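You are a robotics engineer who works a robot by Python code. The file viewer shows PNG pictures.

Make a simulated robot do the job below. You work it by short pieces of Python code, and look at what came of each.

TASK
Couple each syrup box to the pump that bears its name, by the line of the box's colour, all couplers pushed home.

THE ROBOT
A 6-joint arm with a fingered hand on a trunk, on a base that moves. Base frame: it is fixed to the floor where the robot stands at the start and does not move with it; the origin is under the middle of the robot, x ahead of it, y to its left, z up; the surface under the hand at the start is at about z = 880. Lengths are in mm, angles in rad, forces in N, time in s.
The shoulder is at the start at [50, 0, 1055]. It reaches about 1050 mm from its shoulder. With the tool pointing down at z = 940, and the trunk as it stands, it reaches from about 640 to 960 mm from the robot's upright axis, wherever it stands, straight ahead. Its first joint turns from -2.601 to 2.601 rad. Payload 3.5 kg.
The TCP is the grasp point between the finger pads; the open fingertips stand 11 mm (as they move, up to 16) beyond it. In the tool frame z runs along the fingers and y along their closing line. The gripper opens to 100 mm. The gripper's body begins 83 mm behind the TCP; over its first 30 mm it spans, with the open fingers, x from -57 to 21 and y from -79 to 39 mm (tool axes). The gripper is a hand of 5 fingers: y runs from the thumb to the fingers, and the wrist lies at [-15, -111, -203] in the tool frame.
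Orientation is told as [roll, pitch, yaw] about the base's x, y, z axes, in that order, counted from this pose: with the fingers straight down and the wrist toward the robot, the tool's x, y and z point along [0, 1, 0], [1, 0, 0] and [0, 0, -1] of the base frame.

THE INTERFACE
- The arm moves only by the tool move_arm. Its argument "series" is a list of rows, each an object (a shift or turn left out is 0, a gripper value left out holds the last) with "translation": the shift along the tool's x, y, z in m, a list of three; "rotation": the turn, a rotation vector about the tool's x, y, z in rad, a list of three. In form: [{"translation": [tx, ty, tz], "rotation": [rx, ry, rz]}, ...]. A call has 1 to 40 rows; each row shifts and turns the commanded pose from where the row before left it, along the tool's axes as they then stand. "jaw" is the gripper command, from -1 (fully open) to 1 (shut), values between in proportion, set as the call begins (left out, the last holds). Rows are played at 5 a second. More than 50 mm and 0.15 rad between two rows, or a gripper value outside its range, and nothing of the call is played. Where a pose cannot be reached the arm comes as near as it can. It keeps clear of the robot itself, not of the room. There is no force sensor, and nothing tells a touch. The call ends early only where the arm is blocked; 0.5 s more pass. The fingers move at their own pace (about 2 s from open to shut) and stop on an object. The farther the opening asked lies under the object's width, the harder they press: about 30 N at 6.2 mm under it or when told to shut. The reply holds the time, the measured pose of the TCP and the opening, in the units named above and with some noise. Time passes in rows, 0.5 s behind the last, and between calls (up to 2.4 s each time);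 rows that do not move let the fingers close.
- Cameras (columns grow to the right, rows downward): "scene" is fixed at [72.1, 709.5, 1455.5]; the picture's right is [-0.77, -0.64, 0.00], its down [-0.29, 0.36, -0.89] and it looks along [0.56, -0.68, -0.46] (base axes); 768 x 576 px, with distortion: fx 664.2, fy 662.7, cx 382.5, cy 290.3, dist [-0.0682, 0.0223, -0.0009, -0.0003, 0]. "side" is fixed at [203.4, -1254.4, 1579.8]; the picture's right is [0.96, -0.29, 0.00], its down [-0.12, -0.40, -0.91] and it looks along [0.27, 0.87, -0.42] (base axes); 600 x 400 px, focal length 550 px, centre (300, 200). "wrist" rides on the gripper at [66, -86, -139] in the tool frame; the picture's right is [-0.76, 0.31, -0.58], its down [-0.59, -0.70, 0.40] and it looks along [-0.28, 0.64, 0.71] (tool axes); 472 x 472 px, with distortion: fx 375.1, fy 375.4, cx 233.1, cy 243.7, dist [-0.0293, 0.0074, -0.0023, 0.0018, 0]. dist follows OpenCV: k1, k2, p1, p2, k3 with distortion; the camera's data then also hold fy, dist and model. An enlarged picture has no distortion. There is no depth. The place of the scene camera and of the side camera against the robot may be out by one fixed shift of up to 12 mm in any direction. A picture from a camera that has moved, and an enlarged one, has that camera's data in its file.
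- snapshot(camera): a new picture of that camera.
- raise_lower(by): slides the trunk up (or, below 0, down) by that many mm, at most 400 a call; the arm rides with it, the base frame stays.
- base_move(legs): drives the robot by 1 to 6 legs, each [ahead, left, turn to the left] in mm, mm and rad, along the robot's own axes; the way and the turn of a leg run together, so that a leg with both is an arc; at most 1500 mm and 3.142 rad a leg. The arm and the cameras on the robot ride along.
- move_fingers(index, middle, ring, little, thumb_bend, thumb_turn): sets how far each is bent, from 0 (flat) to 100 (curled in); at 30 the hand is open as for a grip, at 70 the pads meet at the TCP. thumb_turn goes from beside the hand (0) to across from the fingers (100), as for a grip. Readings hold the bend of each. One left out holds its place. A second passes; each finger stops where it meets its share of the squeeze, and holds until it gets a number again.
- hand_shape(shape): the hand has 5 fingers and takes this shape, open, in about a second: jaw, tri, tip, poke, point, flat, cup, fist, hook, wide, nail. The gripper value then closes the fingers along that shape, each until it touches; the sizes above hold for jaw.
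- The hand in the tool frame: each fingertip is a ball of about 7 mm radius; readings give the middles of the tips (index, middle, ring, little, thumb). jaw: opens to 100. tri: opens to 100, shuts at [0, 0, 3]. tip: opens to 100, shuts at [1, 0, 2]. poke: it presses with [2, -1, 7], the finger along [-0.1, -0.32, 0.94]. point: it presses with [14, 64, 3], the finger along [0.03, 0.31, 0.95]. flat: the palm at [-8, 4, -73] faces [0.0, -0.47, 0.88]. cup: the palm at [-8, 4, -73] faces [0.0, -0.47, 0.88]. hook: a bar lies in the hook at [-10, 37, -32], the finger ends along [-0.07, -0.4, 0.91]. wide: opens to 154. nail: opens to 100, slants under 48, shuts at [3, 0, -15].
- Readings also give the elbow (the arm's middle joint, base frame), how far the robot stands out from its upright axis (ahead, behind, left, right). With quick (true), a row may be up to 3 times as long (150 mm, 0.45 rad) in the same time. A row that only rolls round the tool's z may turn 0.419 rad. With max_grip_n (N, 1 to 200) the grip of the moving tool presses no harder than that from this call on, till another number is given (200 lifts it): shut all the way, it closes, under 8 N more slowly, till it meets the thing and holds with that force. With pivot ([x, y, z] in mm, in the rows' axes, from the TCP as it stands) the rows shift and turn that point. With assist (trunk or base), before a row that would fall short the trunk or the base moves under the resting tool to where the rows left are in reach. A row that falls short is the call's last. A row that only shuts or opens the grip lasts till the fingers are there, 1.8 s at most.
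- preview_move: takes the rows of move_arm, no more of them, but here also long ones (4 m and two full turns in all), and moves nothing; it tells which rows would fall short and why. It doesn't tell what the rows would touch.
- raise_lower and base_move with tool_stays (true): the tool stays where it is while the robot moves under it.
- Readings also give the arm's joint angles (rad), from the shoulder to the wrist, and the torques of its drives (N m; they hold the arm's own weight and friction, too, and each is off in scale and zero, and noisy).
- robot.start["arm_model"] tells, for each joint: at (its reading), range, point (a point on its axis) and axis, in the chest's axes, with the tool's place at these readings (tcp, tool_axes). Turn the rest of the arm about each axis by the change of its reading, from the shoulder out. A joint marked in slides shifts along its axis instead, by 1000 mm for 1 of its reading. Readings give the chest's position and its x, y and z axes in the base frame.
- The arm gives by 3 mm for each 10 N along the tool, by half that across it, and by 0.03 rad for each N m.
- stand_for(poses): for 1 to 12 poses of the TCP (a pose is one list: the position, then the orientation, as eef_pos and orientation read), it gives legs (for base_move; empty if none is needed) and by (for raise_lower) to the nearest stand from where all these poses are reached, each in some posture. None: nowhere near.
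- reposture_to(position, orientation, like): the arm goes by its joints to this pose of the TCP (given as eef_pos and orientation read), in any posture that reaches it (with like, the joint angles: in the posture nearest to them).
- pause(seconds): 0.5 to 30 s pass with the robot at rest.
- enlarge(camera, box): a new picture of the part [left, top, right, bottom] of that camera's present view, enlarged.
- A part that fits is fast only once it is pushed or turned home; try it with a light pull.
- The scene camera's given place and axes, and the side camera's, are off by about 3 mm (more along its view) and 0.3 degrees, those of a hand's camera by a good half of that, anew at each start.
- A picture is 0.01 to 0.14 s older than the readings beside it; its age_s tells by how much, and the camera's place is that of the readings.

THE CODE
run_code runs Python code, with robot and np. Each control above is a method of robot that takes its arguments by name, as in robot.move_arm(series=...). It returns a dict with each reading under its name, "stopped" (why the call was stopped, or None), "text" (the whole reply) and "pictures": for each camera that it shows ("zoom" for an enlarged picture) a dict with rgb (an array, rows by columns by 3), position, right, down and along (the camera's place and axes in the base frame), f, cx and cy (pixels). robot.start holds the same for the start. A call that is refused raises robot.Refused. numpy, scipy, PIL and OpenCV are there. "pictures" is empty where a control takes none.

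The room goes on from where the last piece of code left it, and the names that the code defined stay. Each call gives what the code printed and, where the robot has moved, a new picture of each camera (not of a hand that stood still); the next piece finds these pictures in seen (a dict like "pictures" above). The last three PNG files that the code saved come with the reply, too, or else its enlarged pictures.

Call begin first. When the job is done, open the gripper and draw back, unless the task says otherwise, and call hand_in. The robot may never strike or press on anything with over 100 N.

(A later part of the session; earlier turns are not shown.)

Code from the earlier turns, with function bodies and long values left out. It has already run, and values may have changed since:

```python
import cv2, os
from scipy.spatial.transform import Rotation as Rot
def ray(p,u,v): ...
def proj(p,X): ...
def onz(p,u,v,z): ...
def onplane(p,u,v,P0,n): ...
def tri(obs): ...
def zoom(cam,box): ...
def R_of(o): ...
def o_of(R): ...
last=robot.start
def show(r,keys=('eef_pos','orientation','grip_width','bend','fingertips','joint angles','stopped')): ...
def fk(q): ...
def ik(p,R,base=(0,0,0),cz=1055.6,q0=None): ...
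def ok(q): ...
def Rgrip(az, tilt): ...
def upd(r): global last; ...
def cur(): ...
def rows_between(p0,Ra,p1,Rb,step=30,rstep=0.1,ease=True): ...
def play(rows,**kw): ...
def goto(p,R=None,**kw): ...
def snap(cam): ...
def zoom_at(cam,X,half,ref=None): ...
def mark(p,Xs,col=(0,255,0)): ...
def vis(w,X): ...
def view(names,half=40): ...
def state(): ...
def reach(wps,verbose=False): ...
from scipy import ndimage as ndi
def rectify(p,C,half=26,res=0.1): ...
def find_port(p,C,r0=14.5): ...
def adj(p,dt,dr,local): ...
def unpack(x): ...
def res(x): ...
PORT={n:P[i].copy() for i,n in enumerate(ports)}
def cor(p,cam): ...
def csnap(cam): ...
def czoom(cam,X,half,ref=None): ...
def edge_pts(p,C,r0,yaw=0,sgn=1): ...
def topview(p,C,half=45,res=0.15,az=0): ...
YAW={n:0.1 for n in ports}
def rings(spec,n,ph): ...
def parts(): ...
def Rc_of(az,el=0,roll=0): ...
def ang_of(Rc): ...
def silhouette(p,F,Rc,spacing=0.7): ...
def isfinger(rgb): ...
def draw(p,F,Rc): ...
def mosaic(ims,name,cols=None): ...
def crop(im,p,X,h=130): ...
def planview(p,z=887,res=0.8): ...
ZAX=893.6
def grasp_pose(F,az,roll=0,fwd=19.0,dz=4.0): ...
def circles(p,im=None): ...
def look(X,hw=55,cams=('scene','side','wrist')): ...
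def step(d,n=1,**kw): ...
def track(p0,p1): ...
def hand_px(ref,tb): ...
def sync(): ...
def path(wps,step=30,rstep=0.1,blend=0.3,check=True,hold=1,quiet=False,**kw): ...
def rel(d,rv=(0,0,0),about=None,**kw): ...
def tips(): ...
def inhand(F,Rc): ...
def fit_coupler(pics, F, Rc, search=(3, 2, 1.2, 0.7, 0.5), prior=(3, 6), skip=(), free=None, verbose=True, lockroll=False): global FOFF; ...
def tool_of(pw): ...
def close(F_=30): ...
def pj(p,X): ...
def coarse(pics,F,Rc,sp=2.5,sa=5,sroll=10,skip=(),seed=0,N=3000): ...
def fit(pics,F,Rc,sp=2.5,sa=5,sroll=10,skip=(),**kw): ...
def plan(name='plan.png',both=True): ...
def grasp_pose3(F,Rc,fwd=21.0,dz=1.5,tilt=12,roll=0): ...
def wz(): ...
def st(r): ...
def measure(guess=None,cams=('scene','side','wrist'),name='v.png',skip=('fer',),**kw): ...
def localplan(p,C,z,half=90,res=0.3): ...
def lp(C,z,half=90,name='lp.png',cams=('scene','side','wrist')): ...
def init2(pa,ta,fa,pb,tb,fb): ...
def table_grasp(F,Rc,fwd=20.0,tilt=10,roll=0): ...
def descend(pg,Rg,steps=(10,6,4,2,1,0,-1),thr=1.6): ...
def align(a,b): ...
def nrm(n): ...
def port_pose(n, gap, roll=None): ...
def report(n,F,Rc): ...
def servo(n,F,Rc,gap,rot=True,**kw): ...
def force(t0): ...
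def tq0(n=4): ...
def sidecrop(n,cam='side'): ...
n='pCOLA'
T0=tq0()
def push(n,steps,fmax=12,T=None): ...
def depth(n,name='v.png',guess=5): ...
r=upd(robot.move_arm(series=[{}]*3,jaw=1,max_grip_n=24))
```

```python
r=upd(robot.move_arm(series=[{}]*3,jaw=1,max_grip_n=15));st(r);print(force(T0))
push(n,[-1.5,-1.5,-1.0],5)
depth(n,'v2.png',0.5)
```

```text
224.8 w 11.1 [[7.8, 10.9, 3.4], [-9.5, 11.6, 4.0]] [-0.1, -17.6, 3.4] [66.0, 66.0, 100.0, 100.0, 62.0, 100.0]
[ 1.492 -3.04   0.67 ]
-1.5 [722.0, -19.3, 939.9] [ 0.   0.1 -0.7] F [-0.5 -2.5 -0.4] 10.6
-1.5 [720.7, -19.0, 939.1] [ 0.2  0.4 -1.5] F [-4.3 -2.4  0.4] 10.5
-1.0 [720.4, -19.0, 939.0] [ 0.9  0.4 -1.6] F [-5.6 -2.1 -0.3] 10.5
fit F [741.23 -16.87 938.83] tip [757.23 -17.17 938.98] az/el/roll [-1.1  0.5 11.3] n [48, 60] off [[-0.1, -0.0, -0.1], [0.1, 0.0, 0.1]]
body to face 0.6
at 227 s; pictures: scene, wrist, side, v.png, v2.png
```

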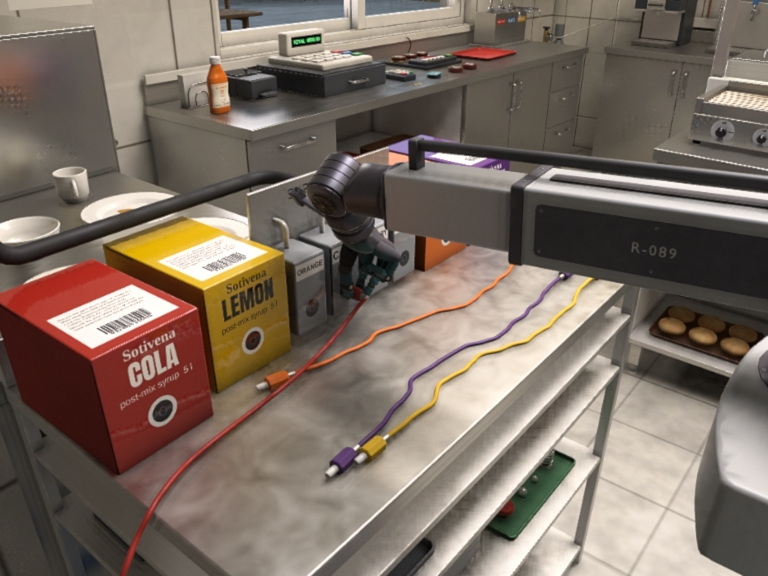

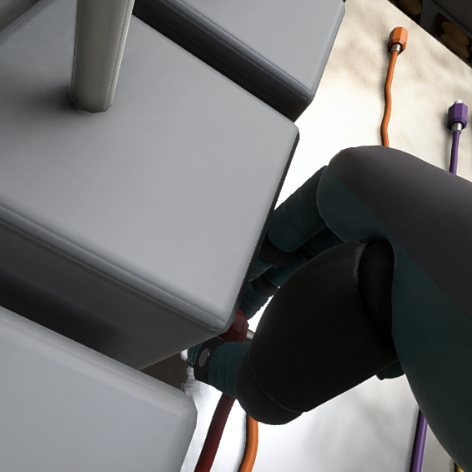

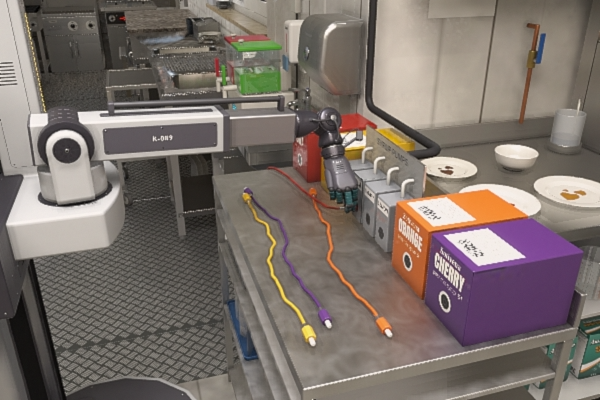

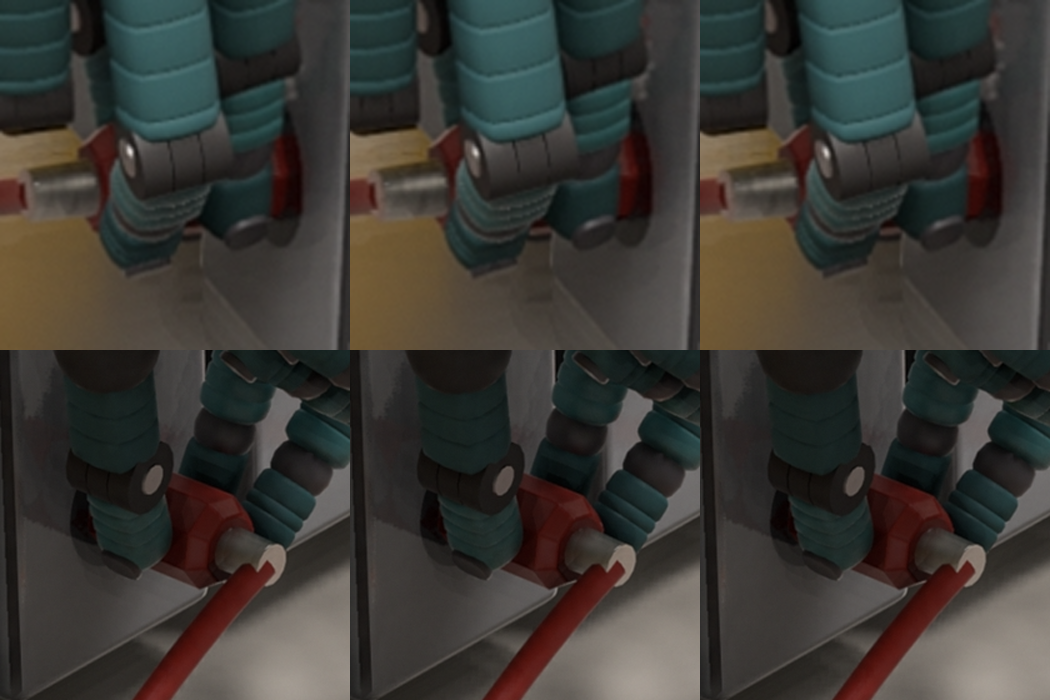

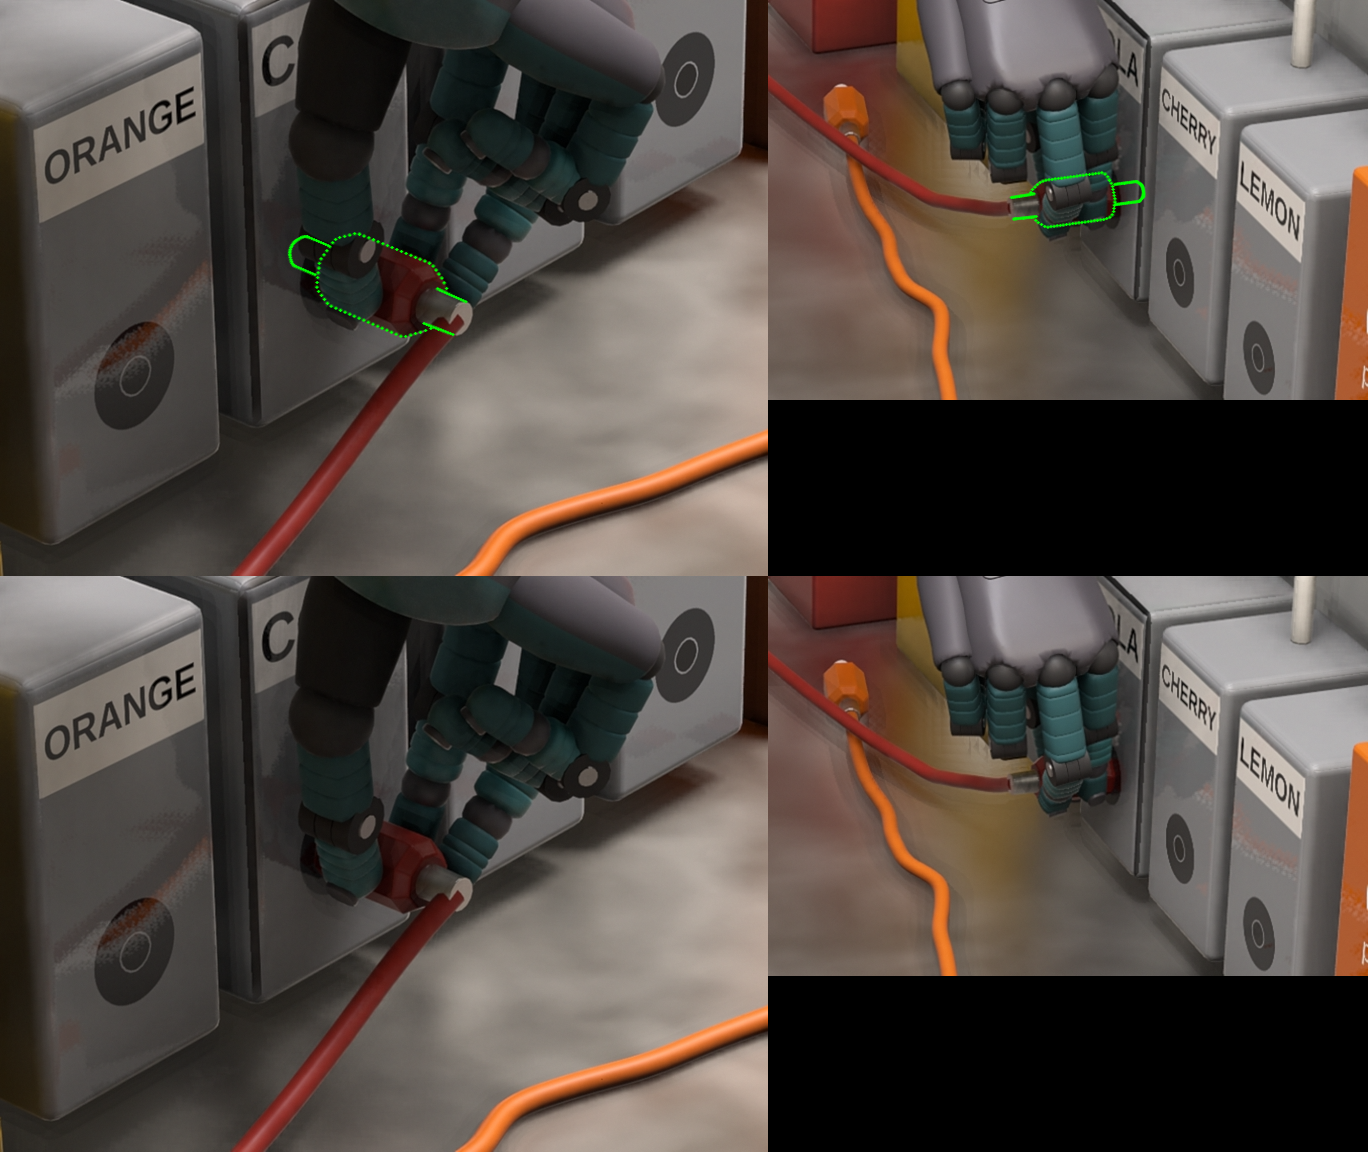

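```python
def release(n,fw=4.0):
    if fw: rel(fw*nrm(n),step=2,quiet=True)
    upd(robot.move_arm(series=[{}]*3,jaw=0.3,max_grip_n=15))
    rel(-4*nrm(n),step=3,quiet=True)
    rel(-10*nrm(n)+[0,0,40],step=10,quiet=True)
    rel(-70*nrm(n)+[0,0,70],step=25,blend=0.3)
release(n,5)
path([([600,300,1200],Rgrip(50,10)),([560,500,1250],Rgrip(75,10))])
plan()
depth(n,'v2.png',0.5)
mosaic([czoom('side',[580,500,850],50),csnap('wrist')],'v.png')
```

```text
at [ 639.1  -19.1 1048.8] err [-1.4  0.4 -1.8] rot err [ 0.12  0.02 -0.11] w 37.1 tq [-0.54, 10.98, -0.94, 3.15, -0.44, -0.14, -0.06]
at [ 559.9  498.8 1250.6] err [-0.1 -1.2  0.6] rot err [-0.04 -0.05 -0.36] w 37.1 tq [-0.37, 14.31, -1.01, 10.98, -0.31, 0.42, -0.04]
fit F [741.26 -16.37 939.27] tip [757.25 -15.91 939.64] az/el/roll [ 1.6  1.3 14.8] n [88, 93] off [[-0.1, 0.0, -0.0], [0.1, 0.0, 0.0]]
body to face 0.57
at 240 s; pictures: scene, wrist, side, plan.png, v2.png, v.png
```

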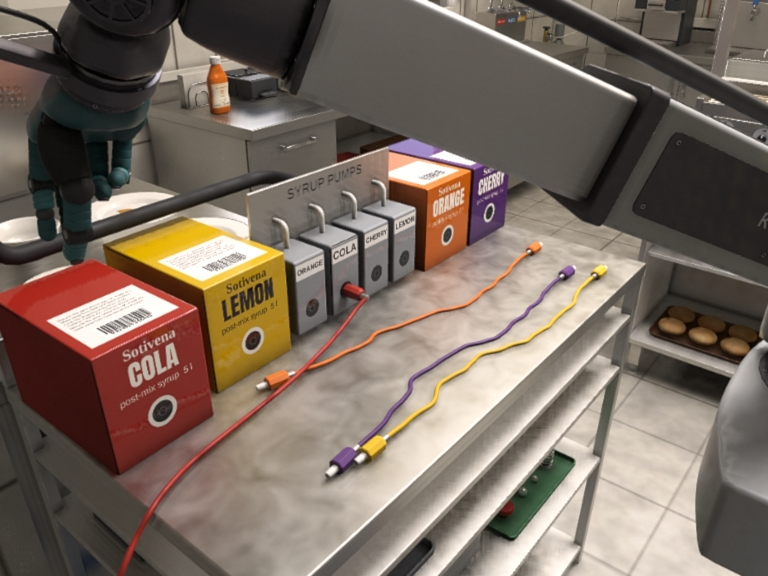

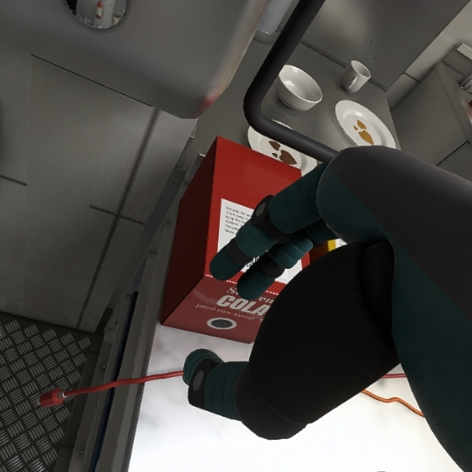

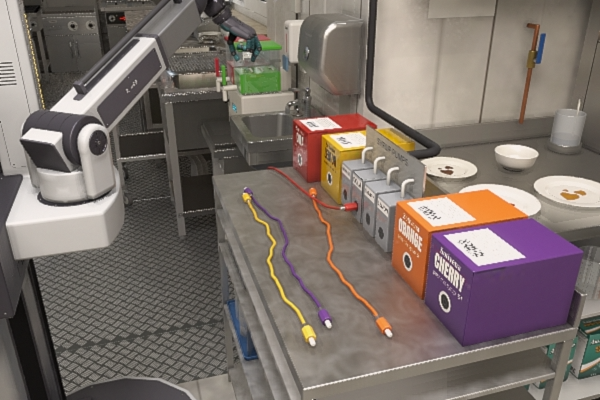

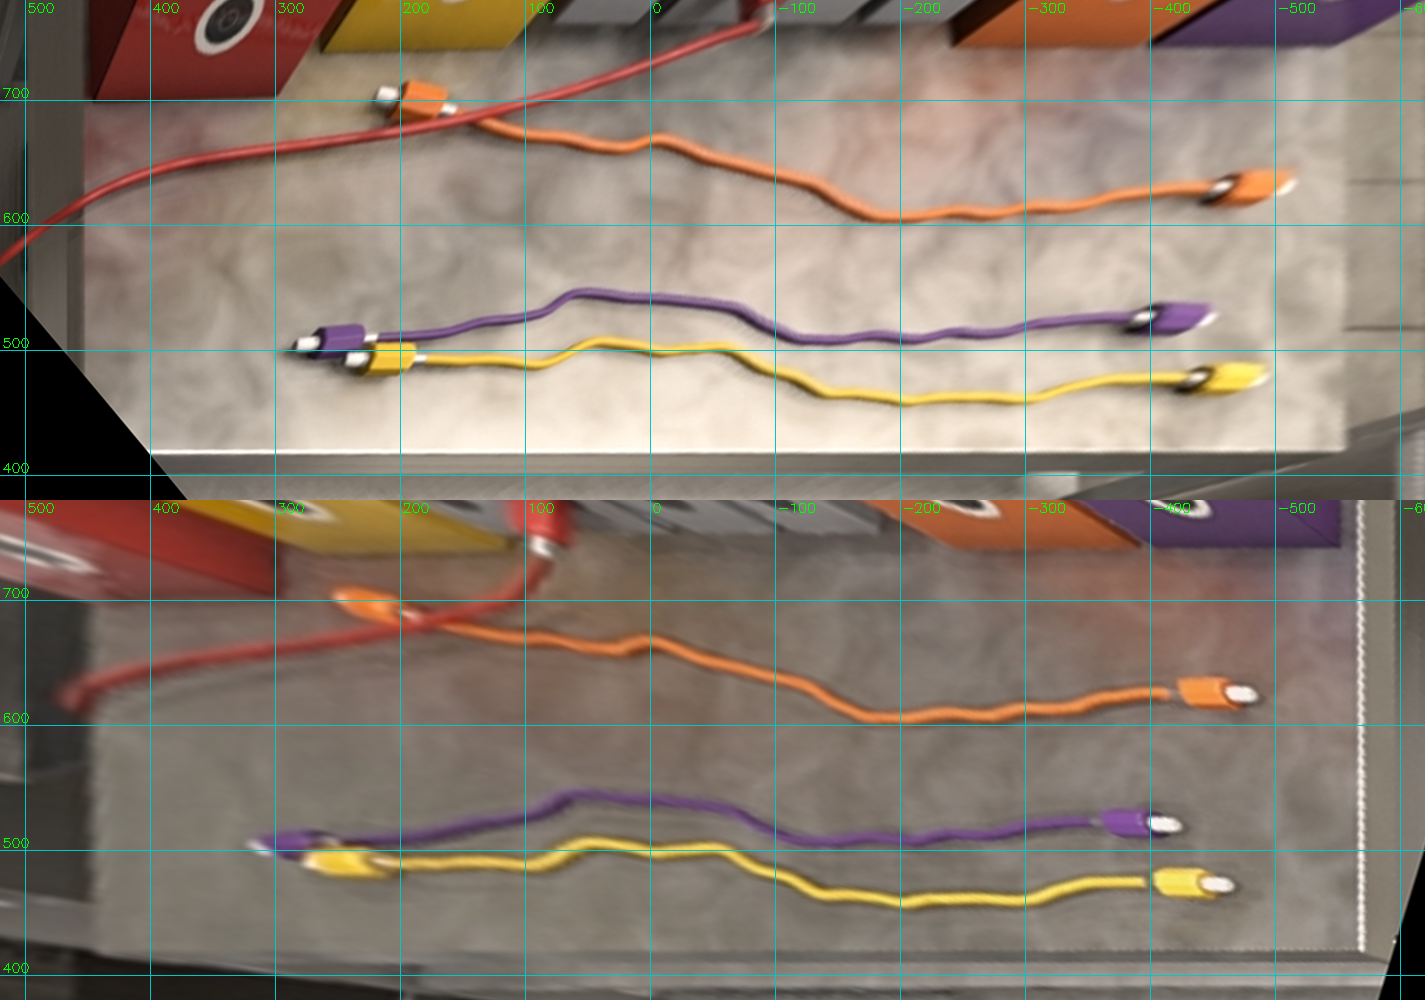

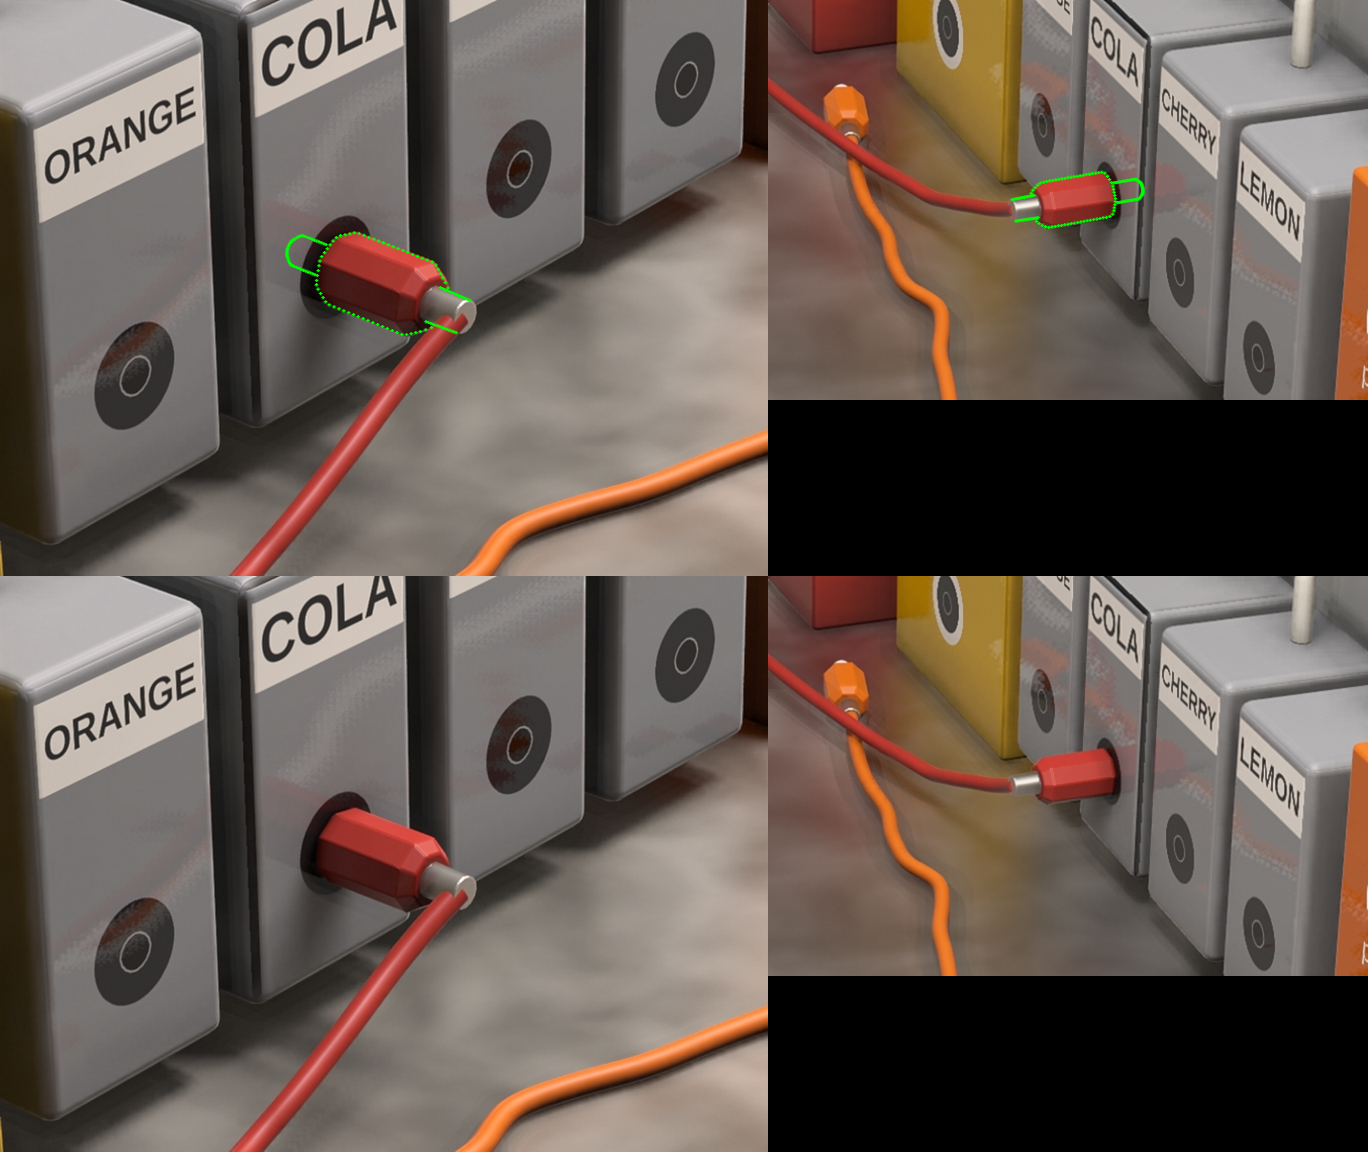

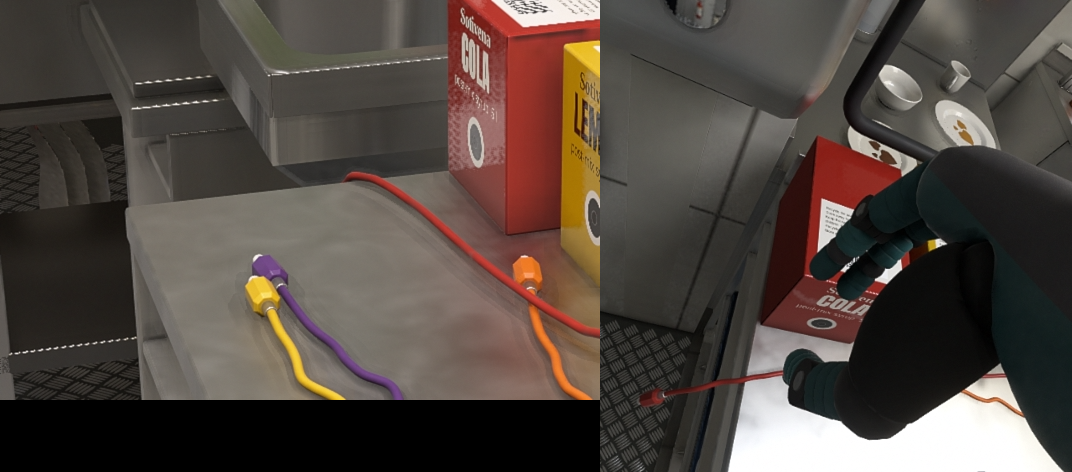

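```python
r=upd(robot.hand_shape(shape='point'));show(r)
def Rpoint(az,lean): return Rc_of(az,0,lean)@Rgrip(0,0)
Rp=Rpoint(90,10)
tipt=np.array(r['fingertips'][0])
print((np.array(r['fingertips'])-tipt)@Rp.T)
def tipgo(wps,R,**kw): return path([(np.array(w,float)-R@tipt,R) for w in wps],**kw)
a=czoom('scene',[690,170,900],60);b=czoom('side',[690,170,900],40)
F,Rc,ims=fit([a,b],[697,205,893.6],Rc_of(80),sp=4,sa=6,sroll=5)
path([([600,330,1150],Rp)])
tipgo([[700,175,990]],Rp)
w=csnap('wrist')
mosaic(ims+[w],'v.png',3)
```

```text
eef_pos [559.8, 498.9, 1250.6]
  orientation [0.174, -0.001, -0.268]
  grip_width 0.0
  bend [26.0, 95.0, 95.0, 94.0, 96.0, 57.0]
  fingertips [[13.6, 62.9, -3.2], [-9.7, -17.0, -37.3], [-23.0, -19.4, -42.1], [-35.0, -17.3, -45.7], [19.2, 31.4, -24.0]]
  joint angles [-0.887, 1.963, 0.0, 0.188, -0.518, -1.531, 1.119]
  stopped None
[[  0.      0.      0.   ]
 [-72.765 -23.3    47.456]
 [-74.295 -36.6    52.6  ]
 [-71.602 -48.6    55.781]
 [-27.41    5.6    25.954]]
fit F [692.3  210.46 893.89] tip [696.22 225.97 893.8 ] az/el/roll [75.8 -0.3 -0.6] n [155, 74] off [[-0.1, -0.0, -0.1], [0.1, 0.0, 0.1]]
at [ 600.7  331.1 1150.2] err [0.7 1.1 0.2] rot err [-0.06  0.03  0.01] w 0.0 tq [0.09, 13.2, -1.13, 7.99, -0.07, 0.47, 0.1]
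at [638.  161.8 998.7] err [0.5 0.4 0.9] rot err [-0.06 -0.09 -0.1 ] w 0.0 tq [-1.01, 11.92, -0.92, 1.61, 0.03, 0.52, 0.06]
at 247 s; pictures: scene, wrist, side, v.png
```

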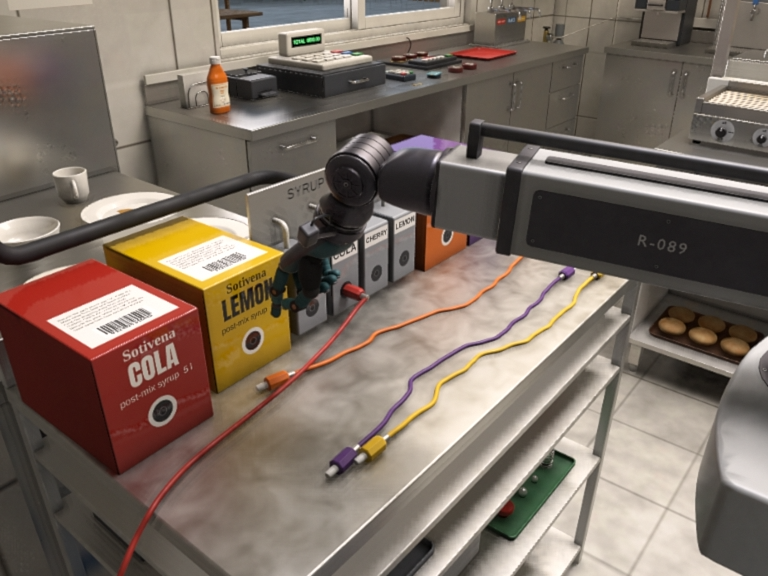

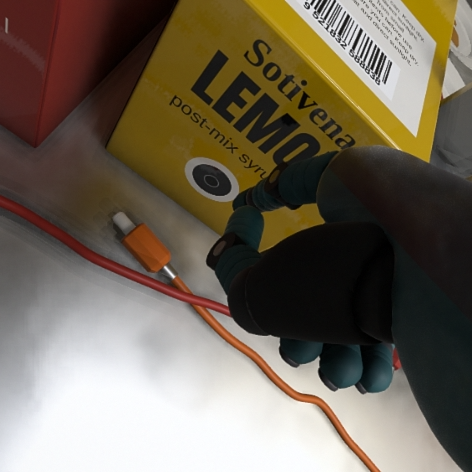

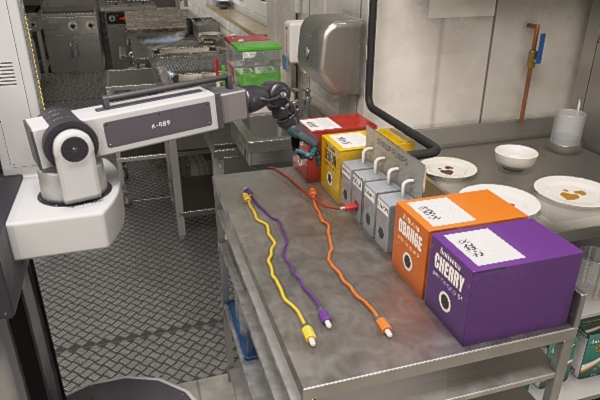

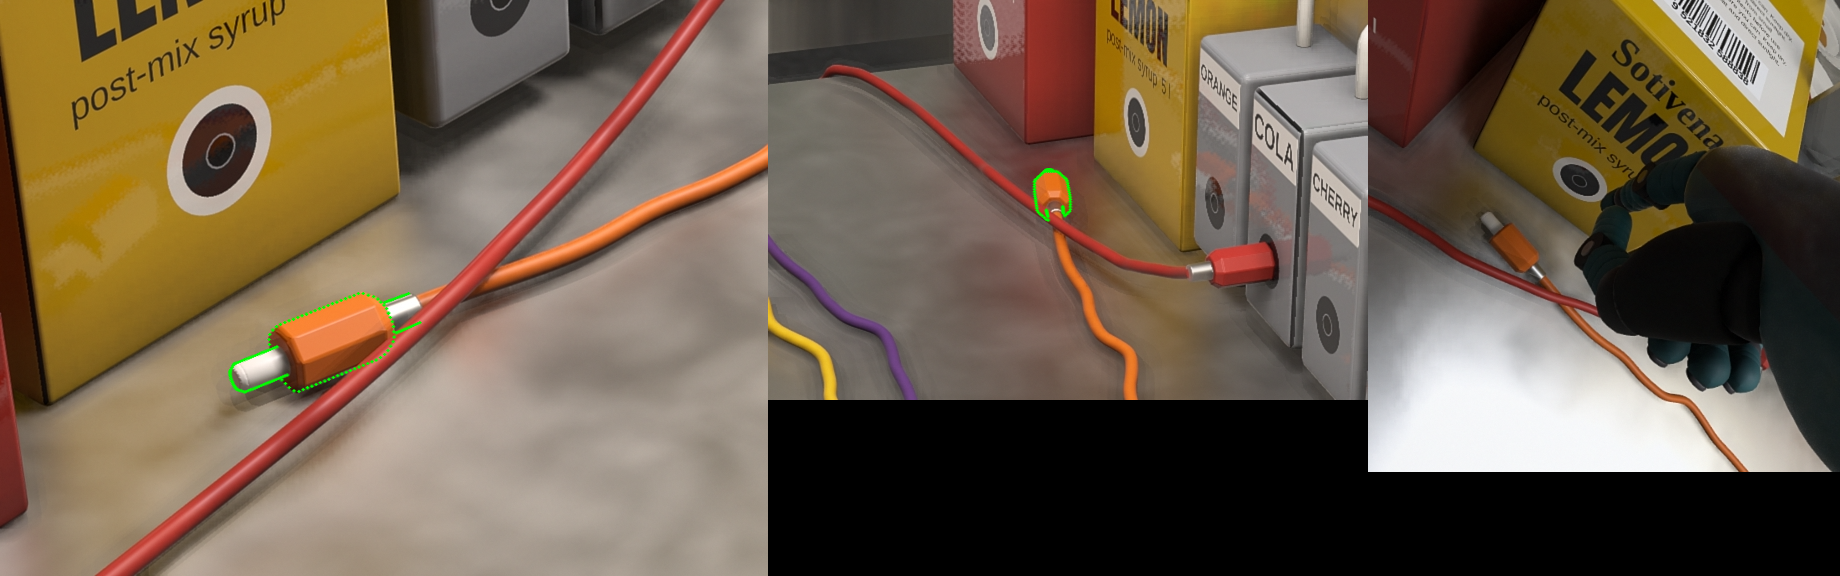

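```python
def cmask(p,col):
    hsv=cv2.cvtColor(p['rgb'],cv2.COLOR_RGB2HSV).astype(int);h,s,v=hsv[...,0],hsv[...,1],hsv[...,2]
    m={'red':((h<5)|(h>174))&(s>120),'orange':(h>=7)&(h<=17)&(s>140),'yellow':(h>=19)&(h<=30)&(s>140),'purple':(h>125)&(h<155)&(s>70)}[col]&(v>35)
    return ndi.distance_transform_edt(m)
def slice_y(pics,col,y,xr,zr=(884,960)):
    xs=np.arange(xr[0],xr[1],0.5);zs=np.arange(zr[0],zr[1],0.5);X,Zz=np.meshgrid(xs,zs);P3=np.stack([X,np.full(X.shape,y),Zz],-1).reshape(-1,3);tot=np.ones(len(P3))
    for p,m in pics:
        uv=proj(p,P3);tot*=np.minimum(ndi.map_coordinates(m,[uv[:,1],uv[:,0]],order=1)*np.linalg.norm(P3-p['position'],axis=1)/p['f'],4)
    return P3[tot.argmax()].round(1),round(tot.max(),1)
pp=[(p,cmask(p,'red')) for p in (a,w)]
for y in (140,160,180,200,220,250,280): print(slice_y(pp,'red',y,(620,690)))
```

```text
(array([678. , 140. , 897.5]), np.float64(10.1))
(array([673., 160., 897.]), np.float64(4.7))
(array([666.5, 180. , 900. ]), np.float64(10.5))
(array([662.5, 200. , 900. ]), np.float64(11.0))
(array([660., 220., 897.]), np.float64(6.3))
(array([661. , 250. , 891.5]), np.float64(6.9))
(array([658.5, 280. , 892. ]), np.float64(12.5))
at 247 s; pictures: none, as the robot has not moved
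```

```python
tipgo([[712,100,960],[712,100,900]],Rp,step=12);T0=tq0(2)
tipgo([[650,100,899]],Rp,step=8);print(force(T0));i1=csnap('side')
tipgo([[630,98,893],[590,92,892]],Rp,step=8);print(force(T0));i2=csnap('side')
plan()
```

```text
at [647.5  87.5 908.9] err [-2.   1.1  1.1] rot err [-0.06  0.03 -0.1 ] w 0.0 tq [-0.62, 11.75, -1.19, -2.86, 0.15, 0.57, 0.02]
[-0.14  1.43  0.   -0.01 -0.08 -0.96  0.18] -0.03
Traceback (most recent call last):
  File "code56", line 3, in <module>
    tipgo([[650,100,899]],Rp,step=8);print(force(T0));i1=csnap('side')
    ~~~~~^^^^^^^^^^^^^^^^^^^^^^^^^^^
  File "code54", line 7, in tipgo
    def tipgo(wps,R,**kw): return path([(np.array(w,float)-R@tipt,R) for w in wps],**kw)
                                  ~~~~^^^^^^^^^^^^^^^^^^^^^^^^^^^^^^^^^^^^^^^^^^^^^^^^^^
  File "code19", line 8, in path
    if m<0.012: reach(wps,True);raise RuntimeError(f'out of reach {m}')
                                ^^^^^^^^^^^^^^^^^^^^^^^^^^^^^^^^^^^^^^^
RuntimeError: out of reach -0.03
at 252 s; pictures: scene, wrist, side
```

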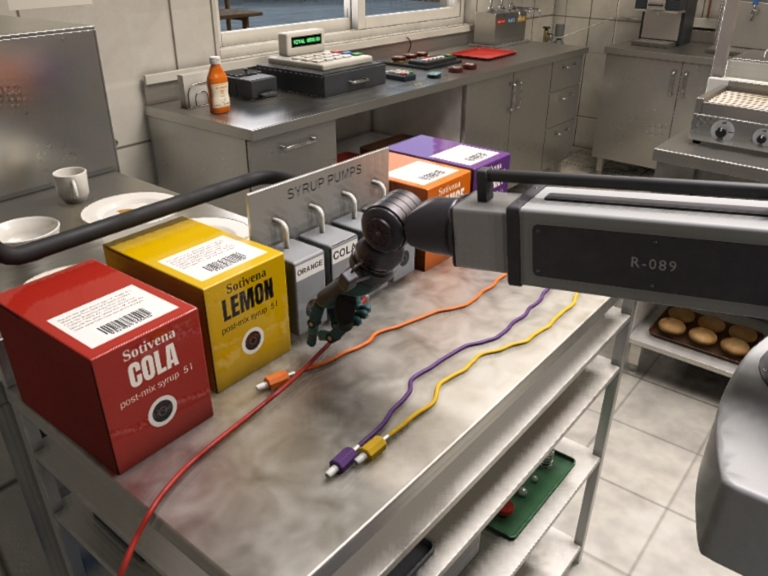

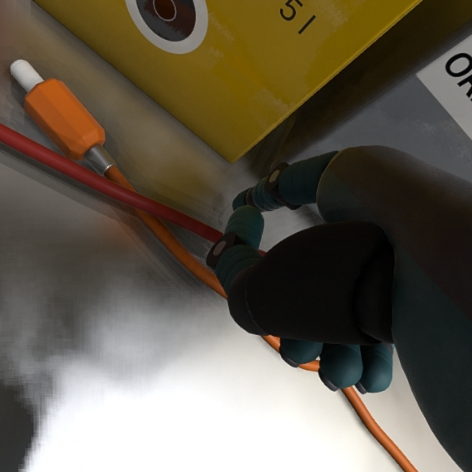

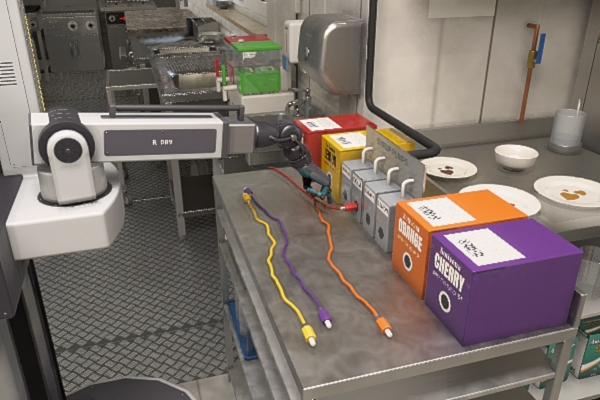

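```python
tipgo([[705,100,1000]],Rp,step=15)
sd=csnap('side');sc_=csnap('scene')
for z in (0,500,700): print(z,onz(sd,130,378,z),onz(sd,45,395,z),onz(sd,220,398,z))
mosaic([zoom('side',[0,150,300,400]),zoom('scene',[500,250,768,576])],'v.png')
```

```text
at [ 643.5   87.1 1007.8] err [1.  0.7 0. ] rot err [-0.06 -0.09 -0.1 ] w 0.0 tq [-0.46, 12.08, -1.01, 2.02, 0.25, 0.41, 0.0]
0 [ 48.08  574.248  -0.   ] [-268.964  574.821    0.   ] [376.603 361.037   0.   ]
500 [ 97.181  -5.545 500.   ] [-119.513   -5.153  500.   ] [ 321.72 -151.27  500.  ]
700 [ 116.821 -237.462  700.   ] [ -59.733 -237.143  700.   ] [ 299.766 -356.193  700.   ]
at 254 s; pictures: scene, wrist, side, v.png
```

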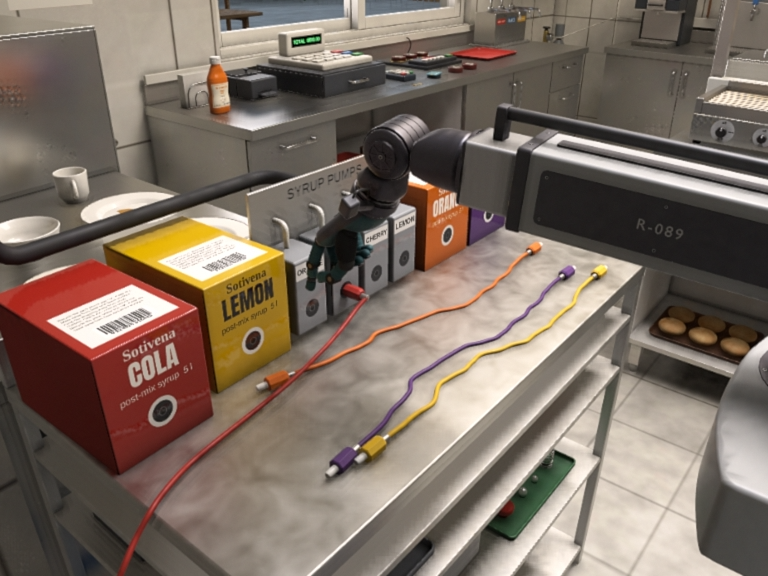

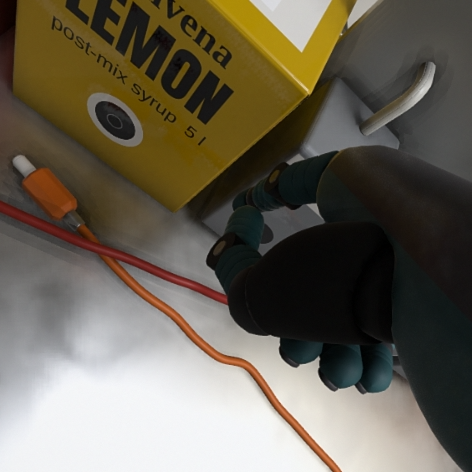

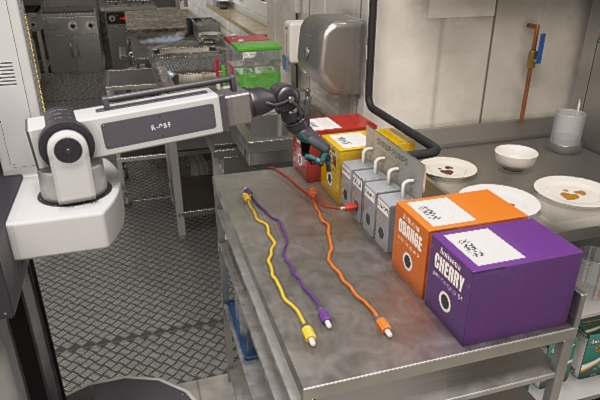

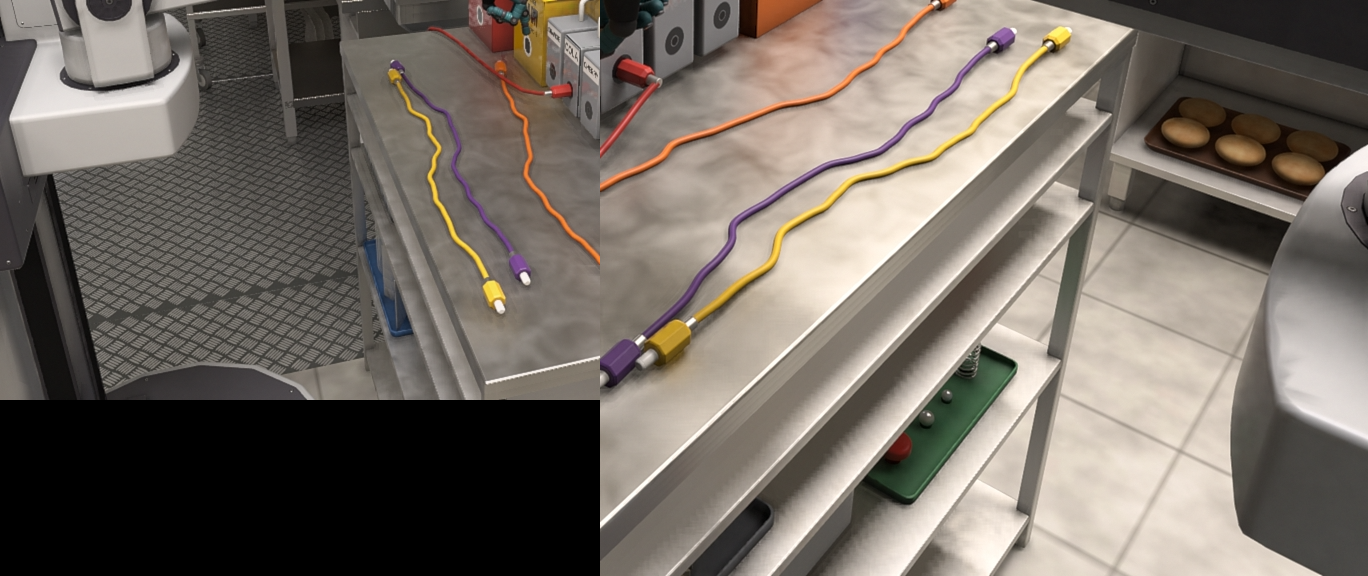

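```python
def base_to(x,y,**kw):
    b=last['robot x, y, heading'];d=Rot.from_euler('z',-b[2]).as_matrix()@np.array([x-b[0],y-b[1],0])
    r=upd(robot.base_move(legs=[[float(d[0]),float(d[1]),float(-b[2])]],**kw));sync();print(r['robot x, y, heading'],r['chest position'],r['eef_pos']);return r
def check_frame(names):
    w=csnap('wrist')
    for n_ in names:
        if not vis(w,PORT[n_]): continue
        z=czoom('wrist',PORT[n_],45,w);uv,rad,e,im=find_port(z,PORT[n_],15)
        C=onplane(z,*uv,PORT[n_],nrm(n_));s_=15.1/rad;X=z['position']+(C-z['position'])*s_
        print(n_,'seen-true on face',(C-PORT[n_]).round(1),'with range',(X-PORT[n_]).round(1),round(e,2))
check_frame(['bLEMON'])
base_to(-130,0)
tipgo([[705,100,1000]],Rp,step=20)
check_frame(['bLEMON'])
```

```text
bLEMON seen-true on face [-0.   1.9  3.6] with range [1.4 2.3 1.6] 0.16
[-131.1, 1.6, 0.0] [-130.7, 3.6, 1191.4] [514.5, 93.6, 1007.0]
at [ 641.6   85.6 1008.1] err [-0.9 -0.8  0.3] rot err [-0.06  0.03  0.12] w 0.0 tq [-0.33, 15.17, -0.91, 1.49, 0.22, 0.66, 0.0]
bLEMON seen-true on face [-0.   0.9  0.5] with range [-0.2  0.9  0.8] 0.15
at 258 s; pictures: scene, wrist, side, 481_zoom.png, 485_zoom.png
```

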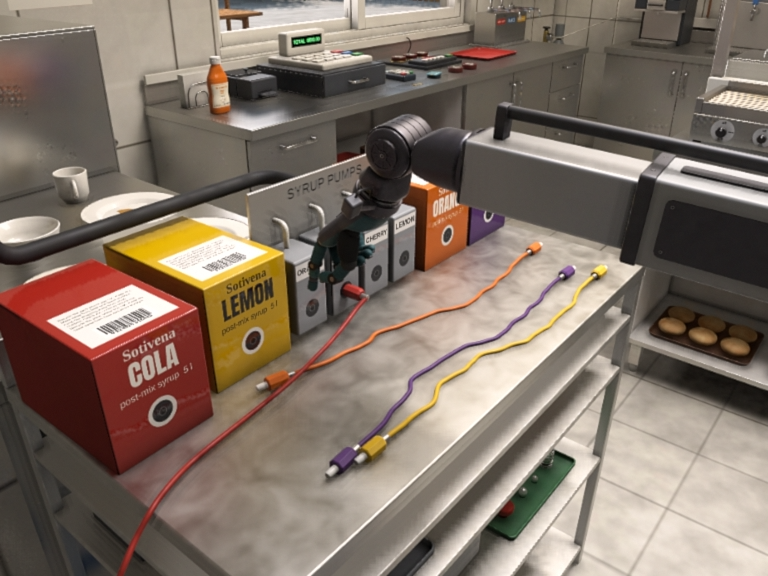

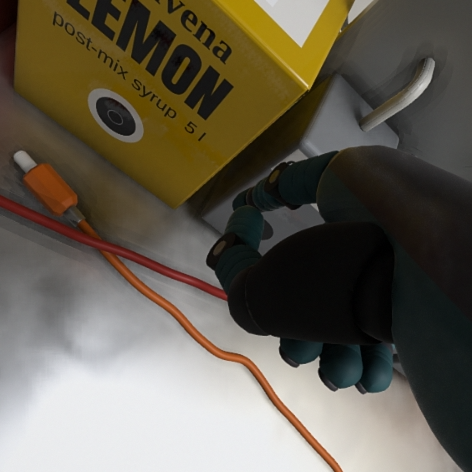

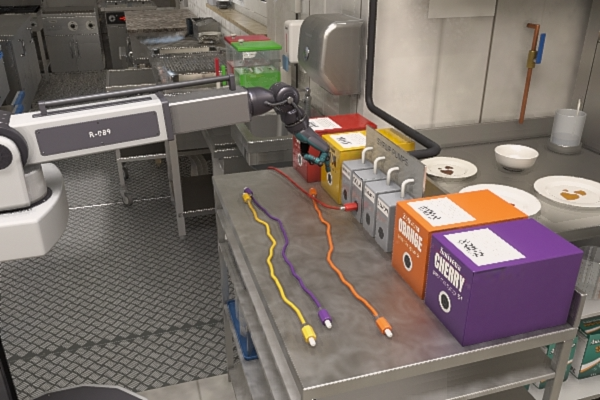

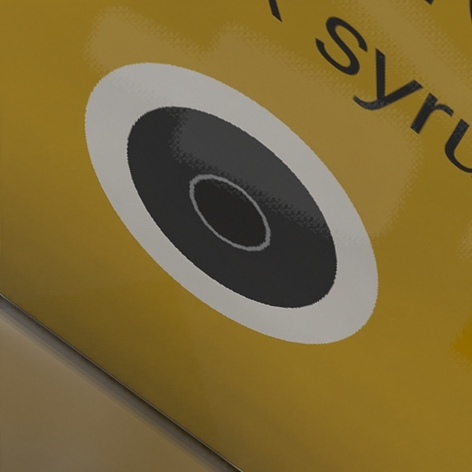

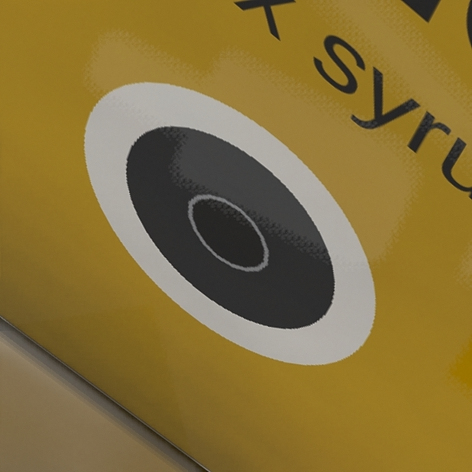

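```python
def state():
    c=last['chest position'];ax_=last['chest axes'][0];return (c[0]+1,c[1]-5,np.arctan2(ax_[1],ax_[0])),c[2]
tipgo([[712,100,960],[712,100,900]],Rp,step=12);T0=tq0(2)
tipgo([[650,100,899]],Rp,step=8);print(force(T0));i1=czoom('side',[620,150,890],60)
tipgo([[630,98,893],[575,90,892]],Rp,step=8);print(force(T0));i2=czoom('side',[620,150,890],60)
mosaic([i1,i2],'v.png')
```

```text
at [649.   85.1 907.6] err [-0.5 -1.3 -0.2] rot err [-0.06  0.03  0.12] w 0.0 tq [-0.65, 15.06, -0.82, -3.11, 0.15, 0.59, 0.05]
at [587.9  85.4 908.1] err [ 0.4 -1.   1.3] rot err [-0.06 -0.09  0.12] w 0.0 tq [-0.77, 12.87, -1.08, -2.81, 0.31, 0.28, -0.06]
[-0.238  0.604 -3.655]
at [511.6  77.5 900.1] err [-0.9  1.1  0.3] rot err [-0.06 -0.09  0.12] w 0.0 tq [-0.34, 12.2, -1.09, -2.87, 0.33, 0.45, 0.03]
[ 1.274  0.796 -5.864]
at 267 s; pictures: scene, wrist, side, v.png
```

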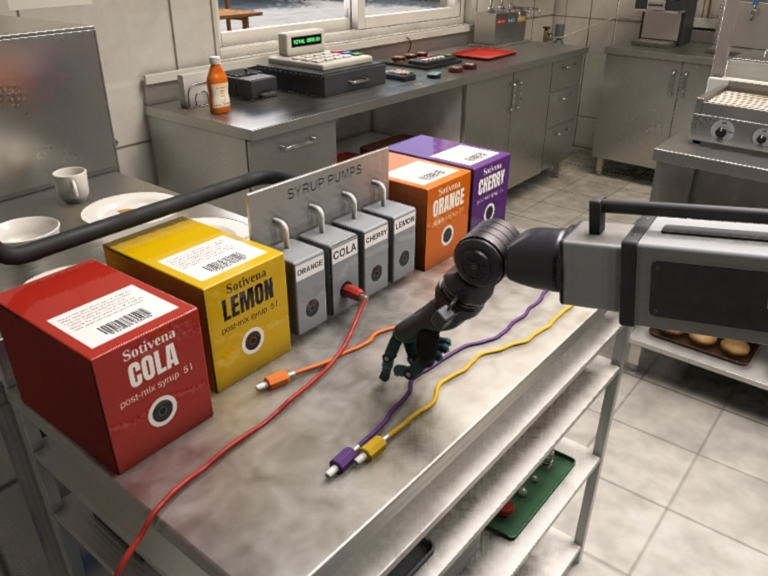

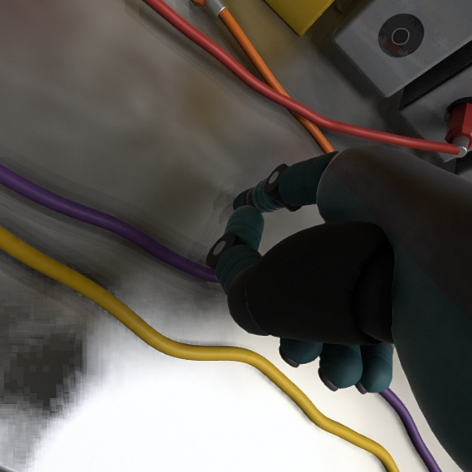

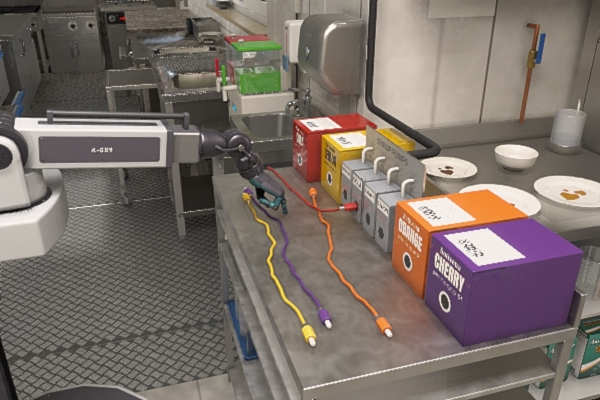

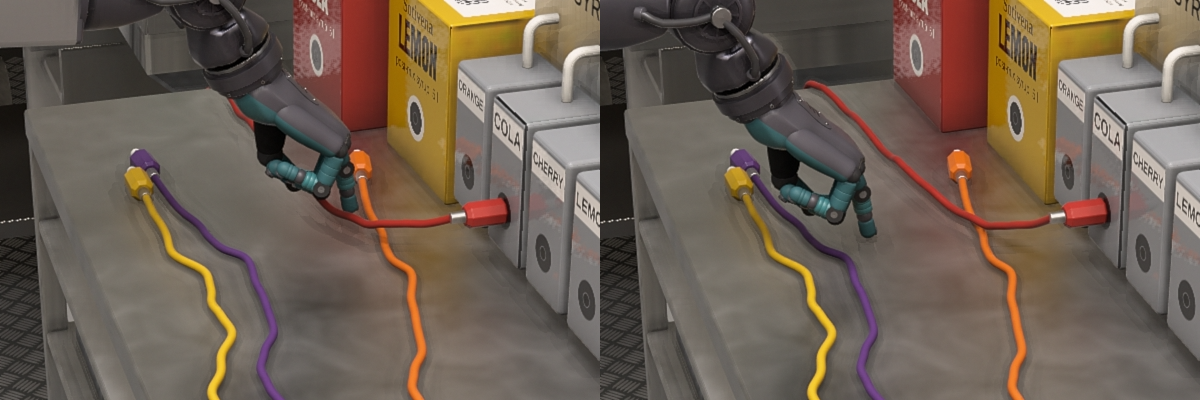

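```python
tipgo([[575,90,1000],[600,-100,1150]],Rp,step=25)
def locate(X,az,cams=('scene','side'),name='v.png',sp=4,sa=8,**kw):
    X=np.array([X[0],X[1],ZAX]);L=[czoom(c_,X,{'scene':48,'side':33,'wrist':70}[c_]) for c_ in cams];Rc=Rc_of(az)
    F,Rc,ims=fit(L,X+17*Rc[:,0],Rc,sp=sp,sa=sa,sroll=5,**kw)
    if name: mosaic(ims,name,3)
    return F,Rc
tipgo([[580,-330,1180]],Rp)
plan()
F,Rc=locate([627,-455],-90)
```

```text
at [ 538.1 -114.4 1157.8] err [ 0.6 -0.8  0. ] rot err [-0.06 -0.09  0.12] w 0.0 tq [-0.98, 12.74, -0.91, 8.51, 0.43, 0.54, -0.01]
at [ 516.8 -343.8 1187.8] err [-0.7 -0.2  0. ] rot err [ 0.06 -0.09  0.22] w 0.0 tq [-0.48, 13.74, -0.88, 8.98, 0.52, 0.51, -0.05]
fit F [ 621.11 -474.8   893.68] tip [ 620.96 -490.79  893.66] az/el/roll [-90.5  -0.1   0.5] n [90, 120] off [[-0.1, -0.0, -0.0], [0.1, 0.0, 0.0]]
at 276 s; pictures: scene, wrist, side, plan.png, v.png
```

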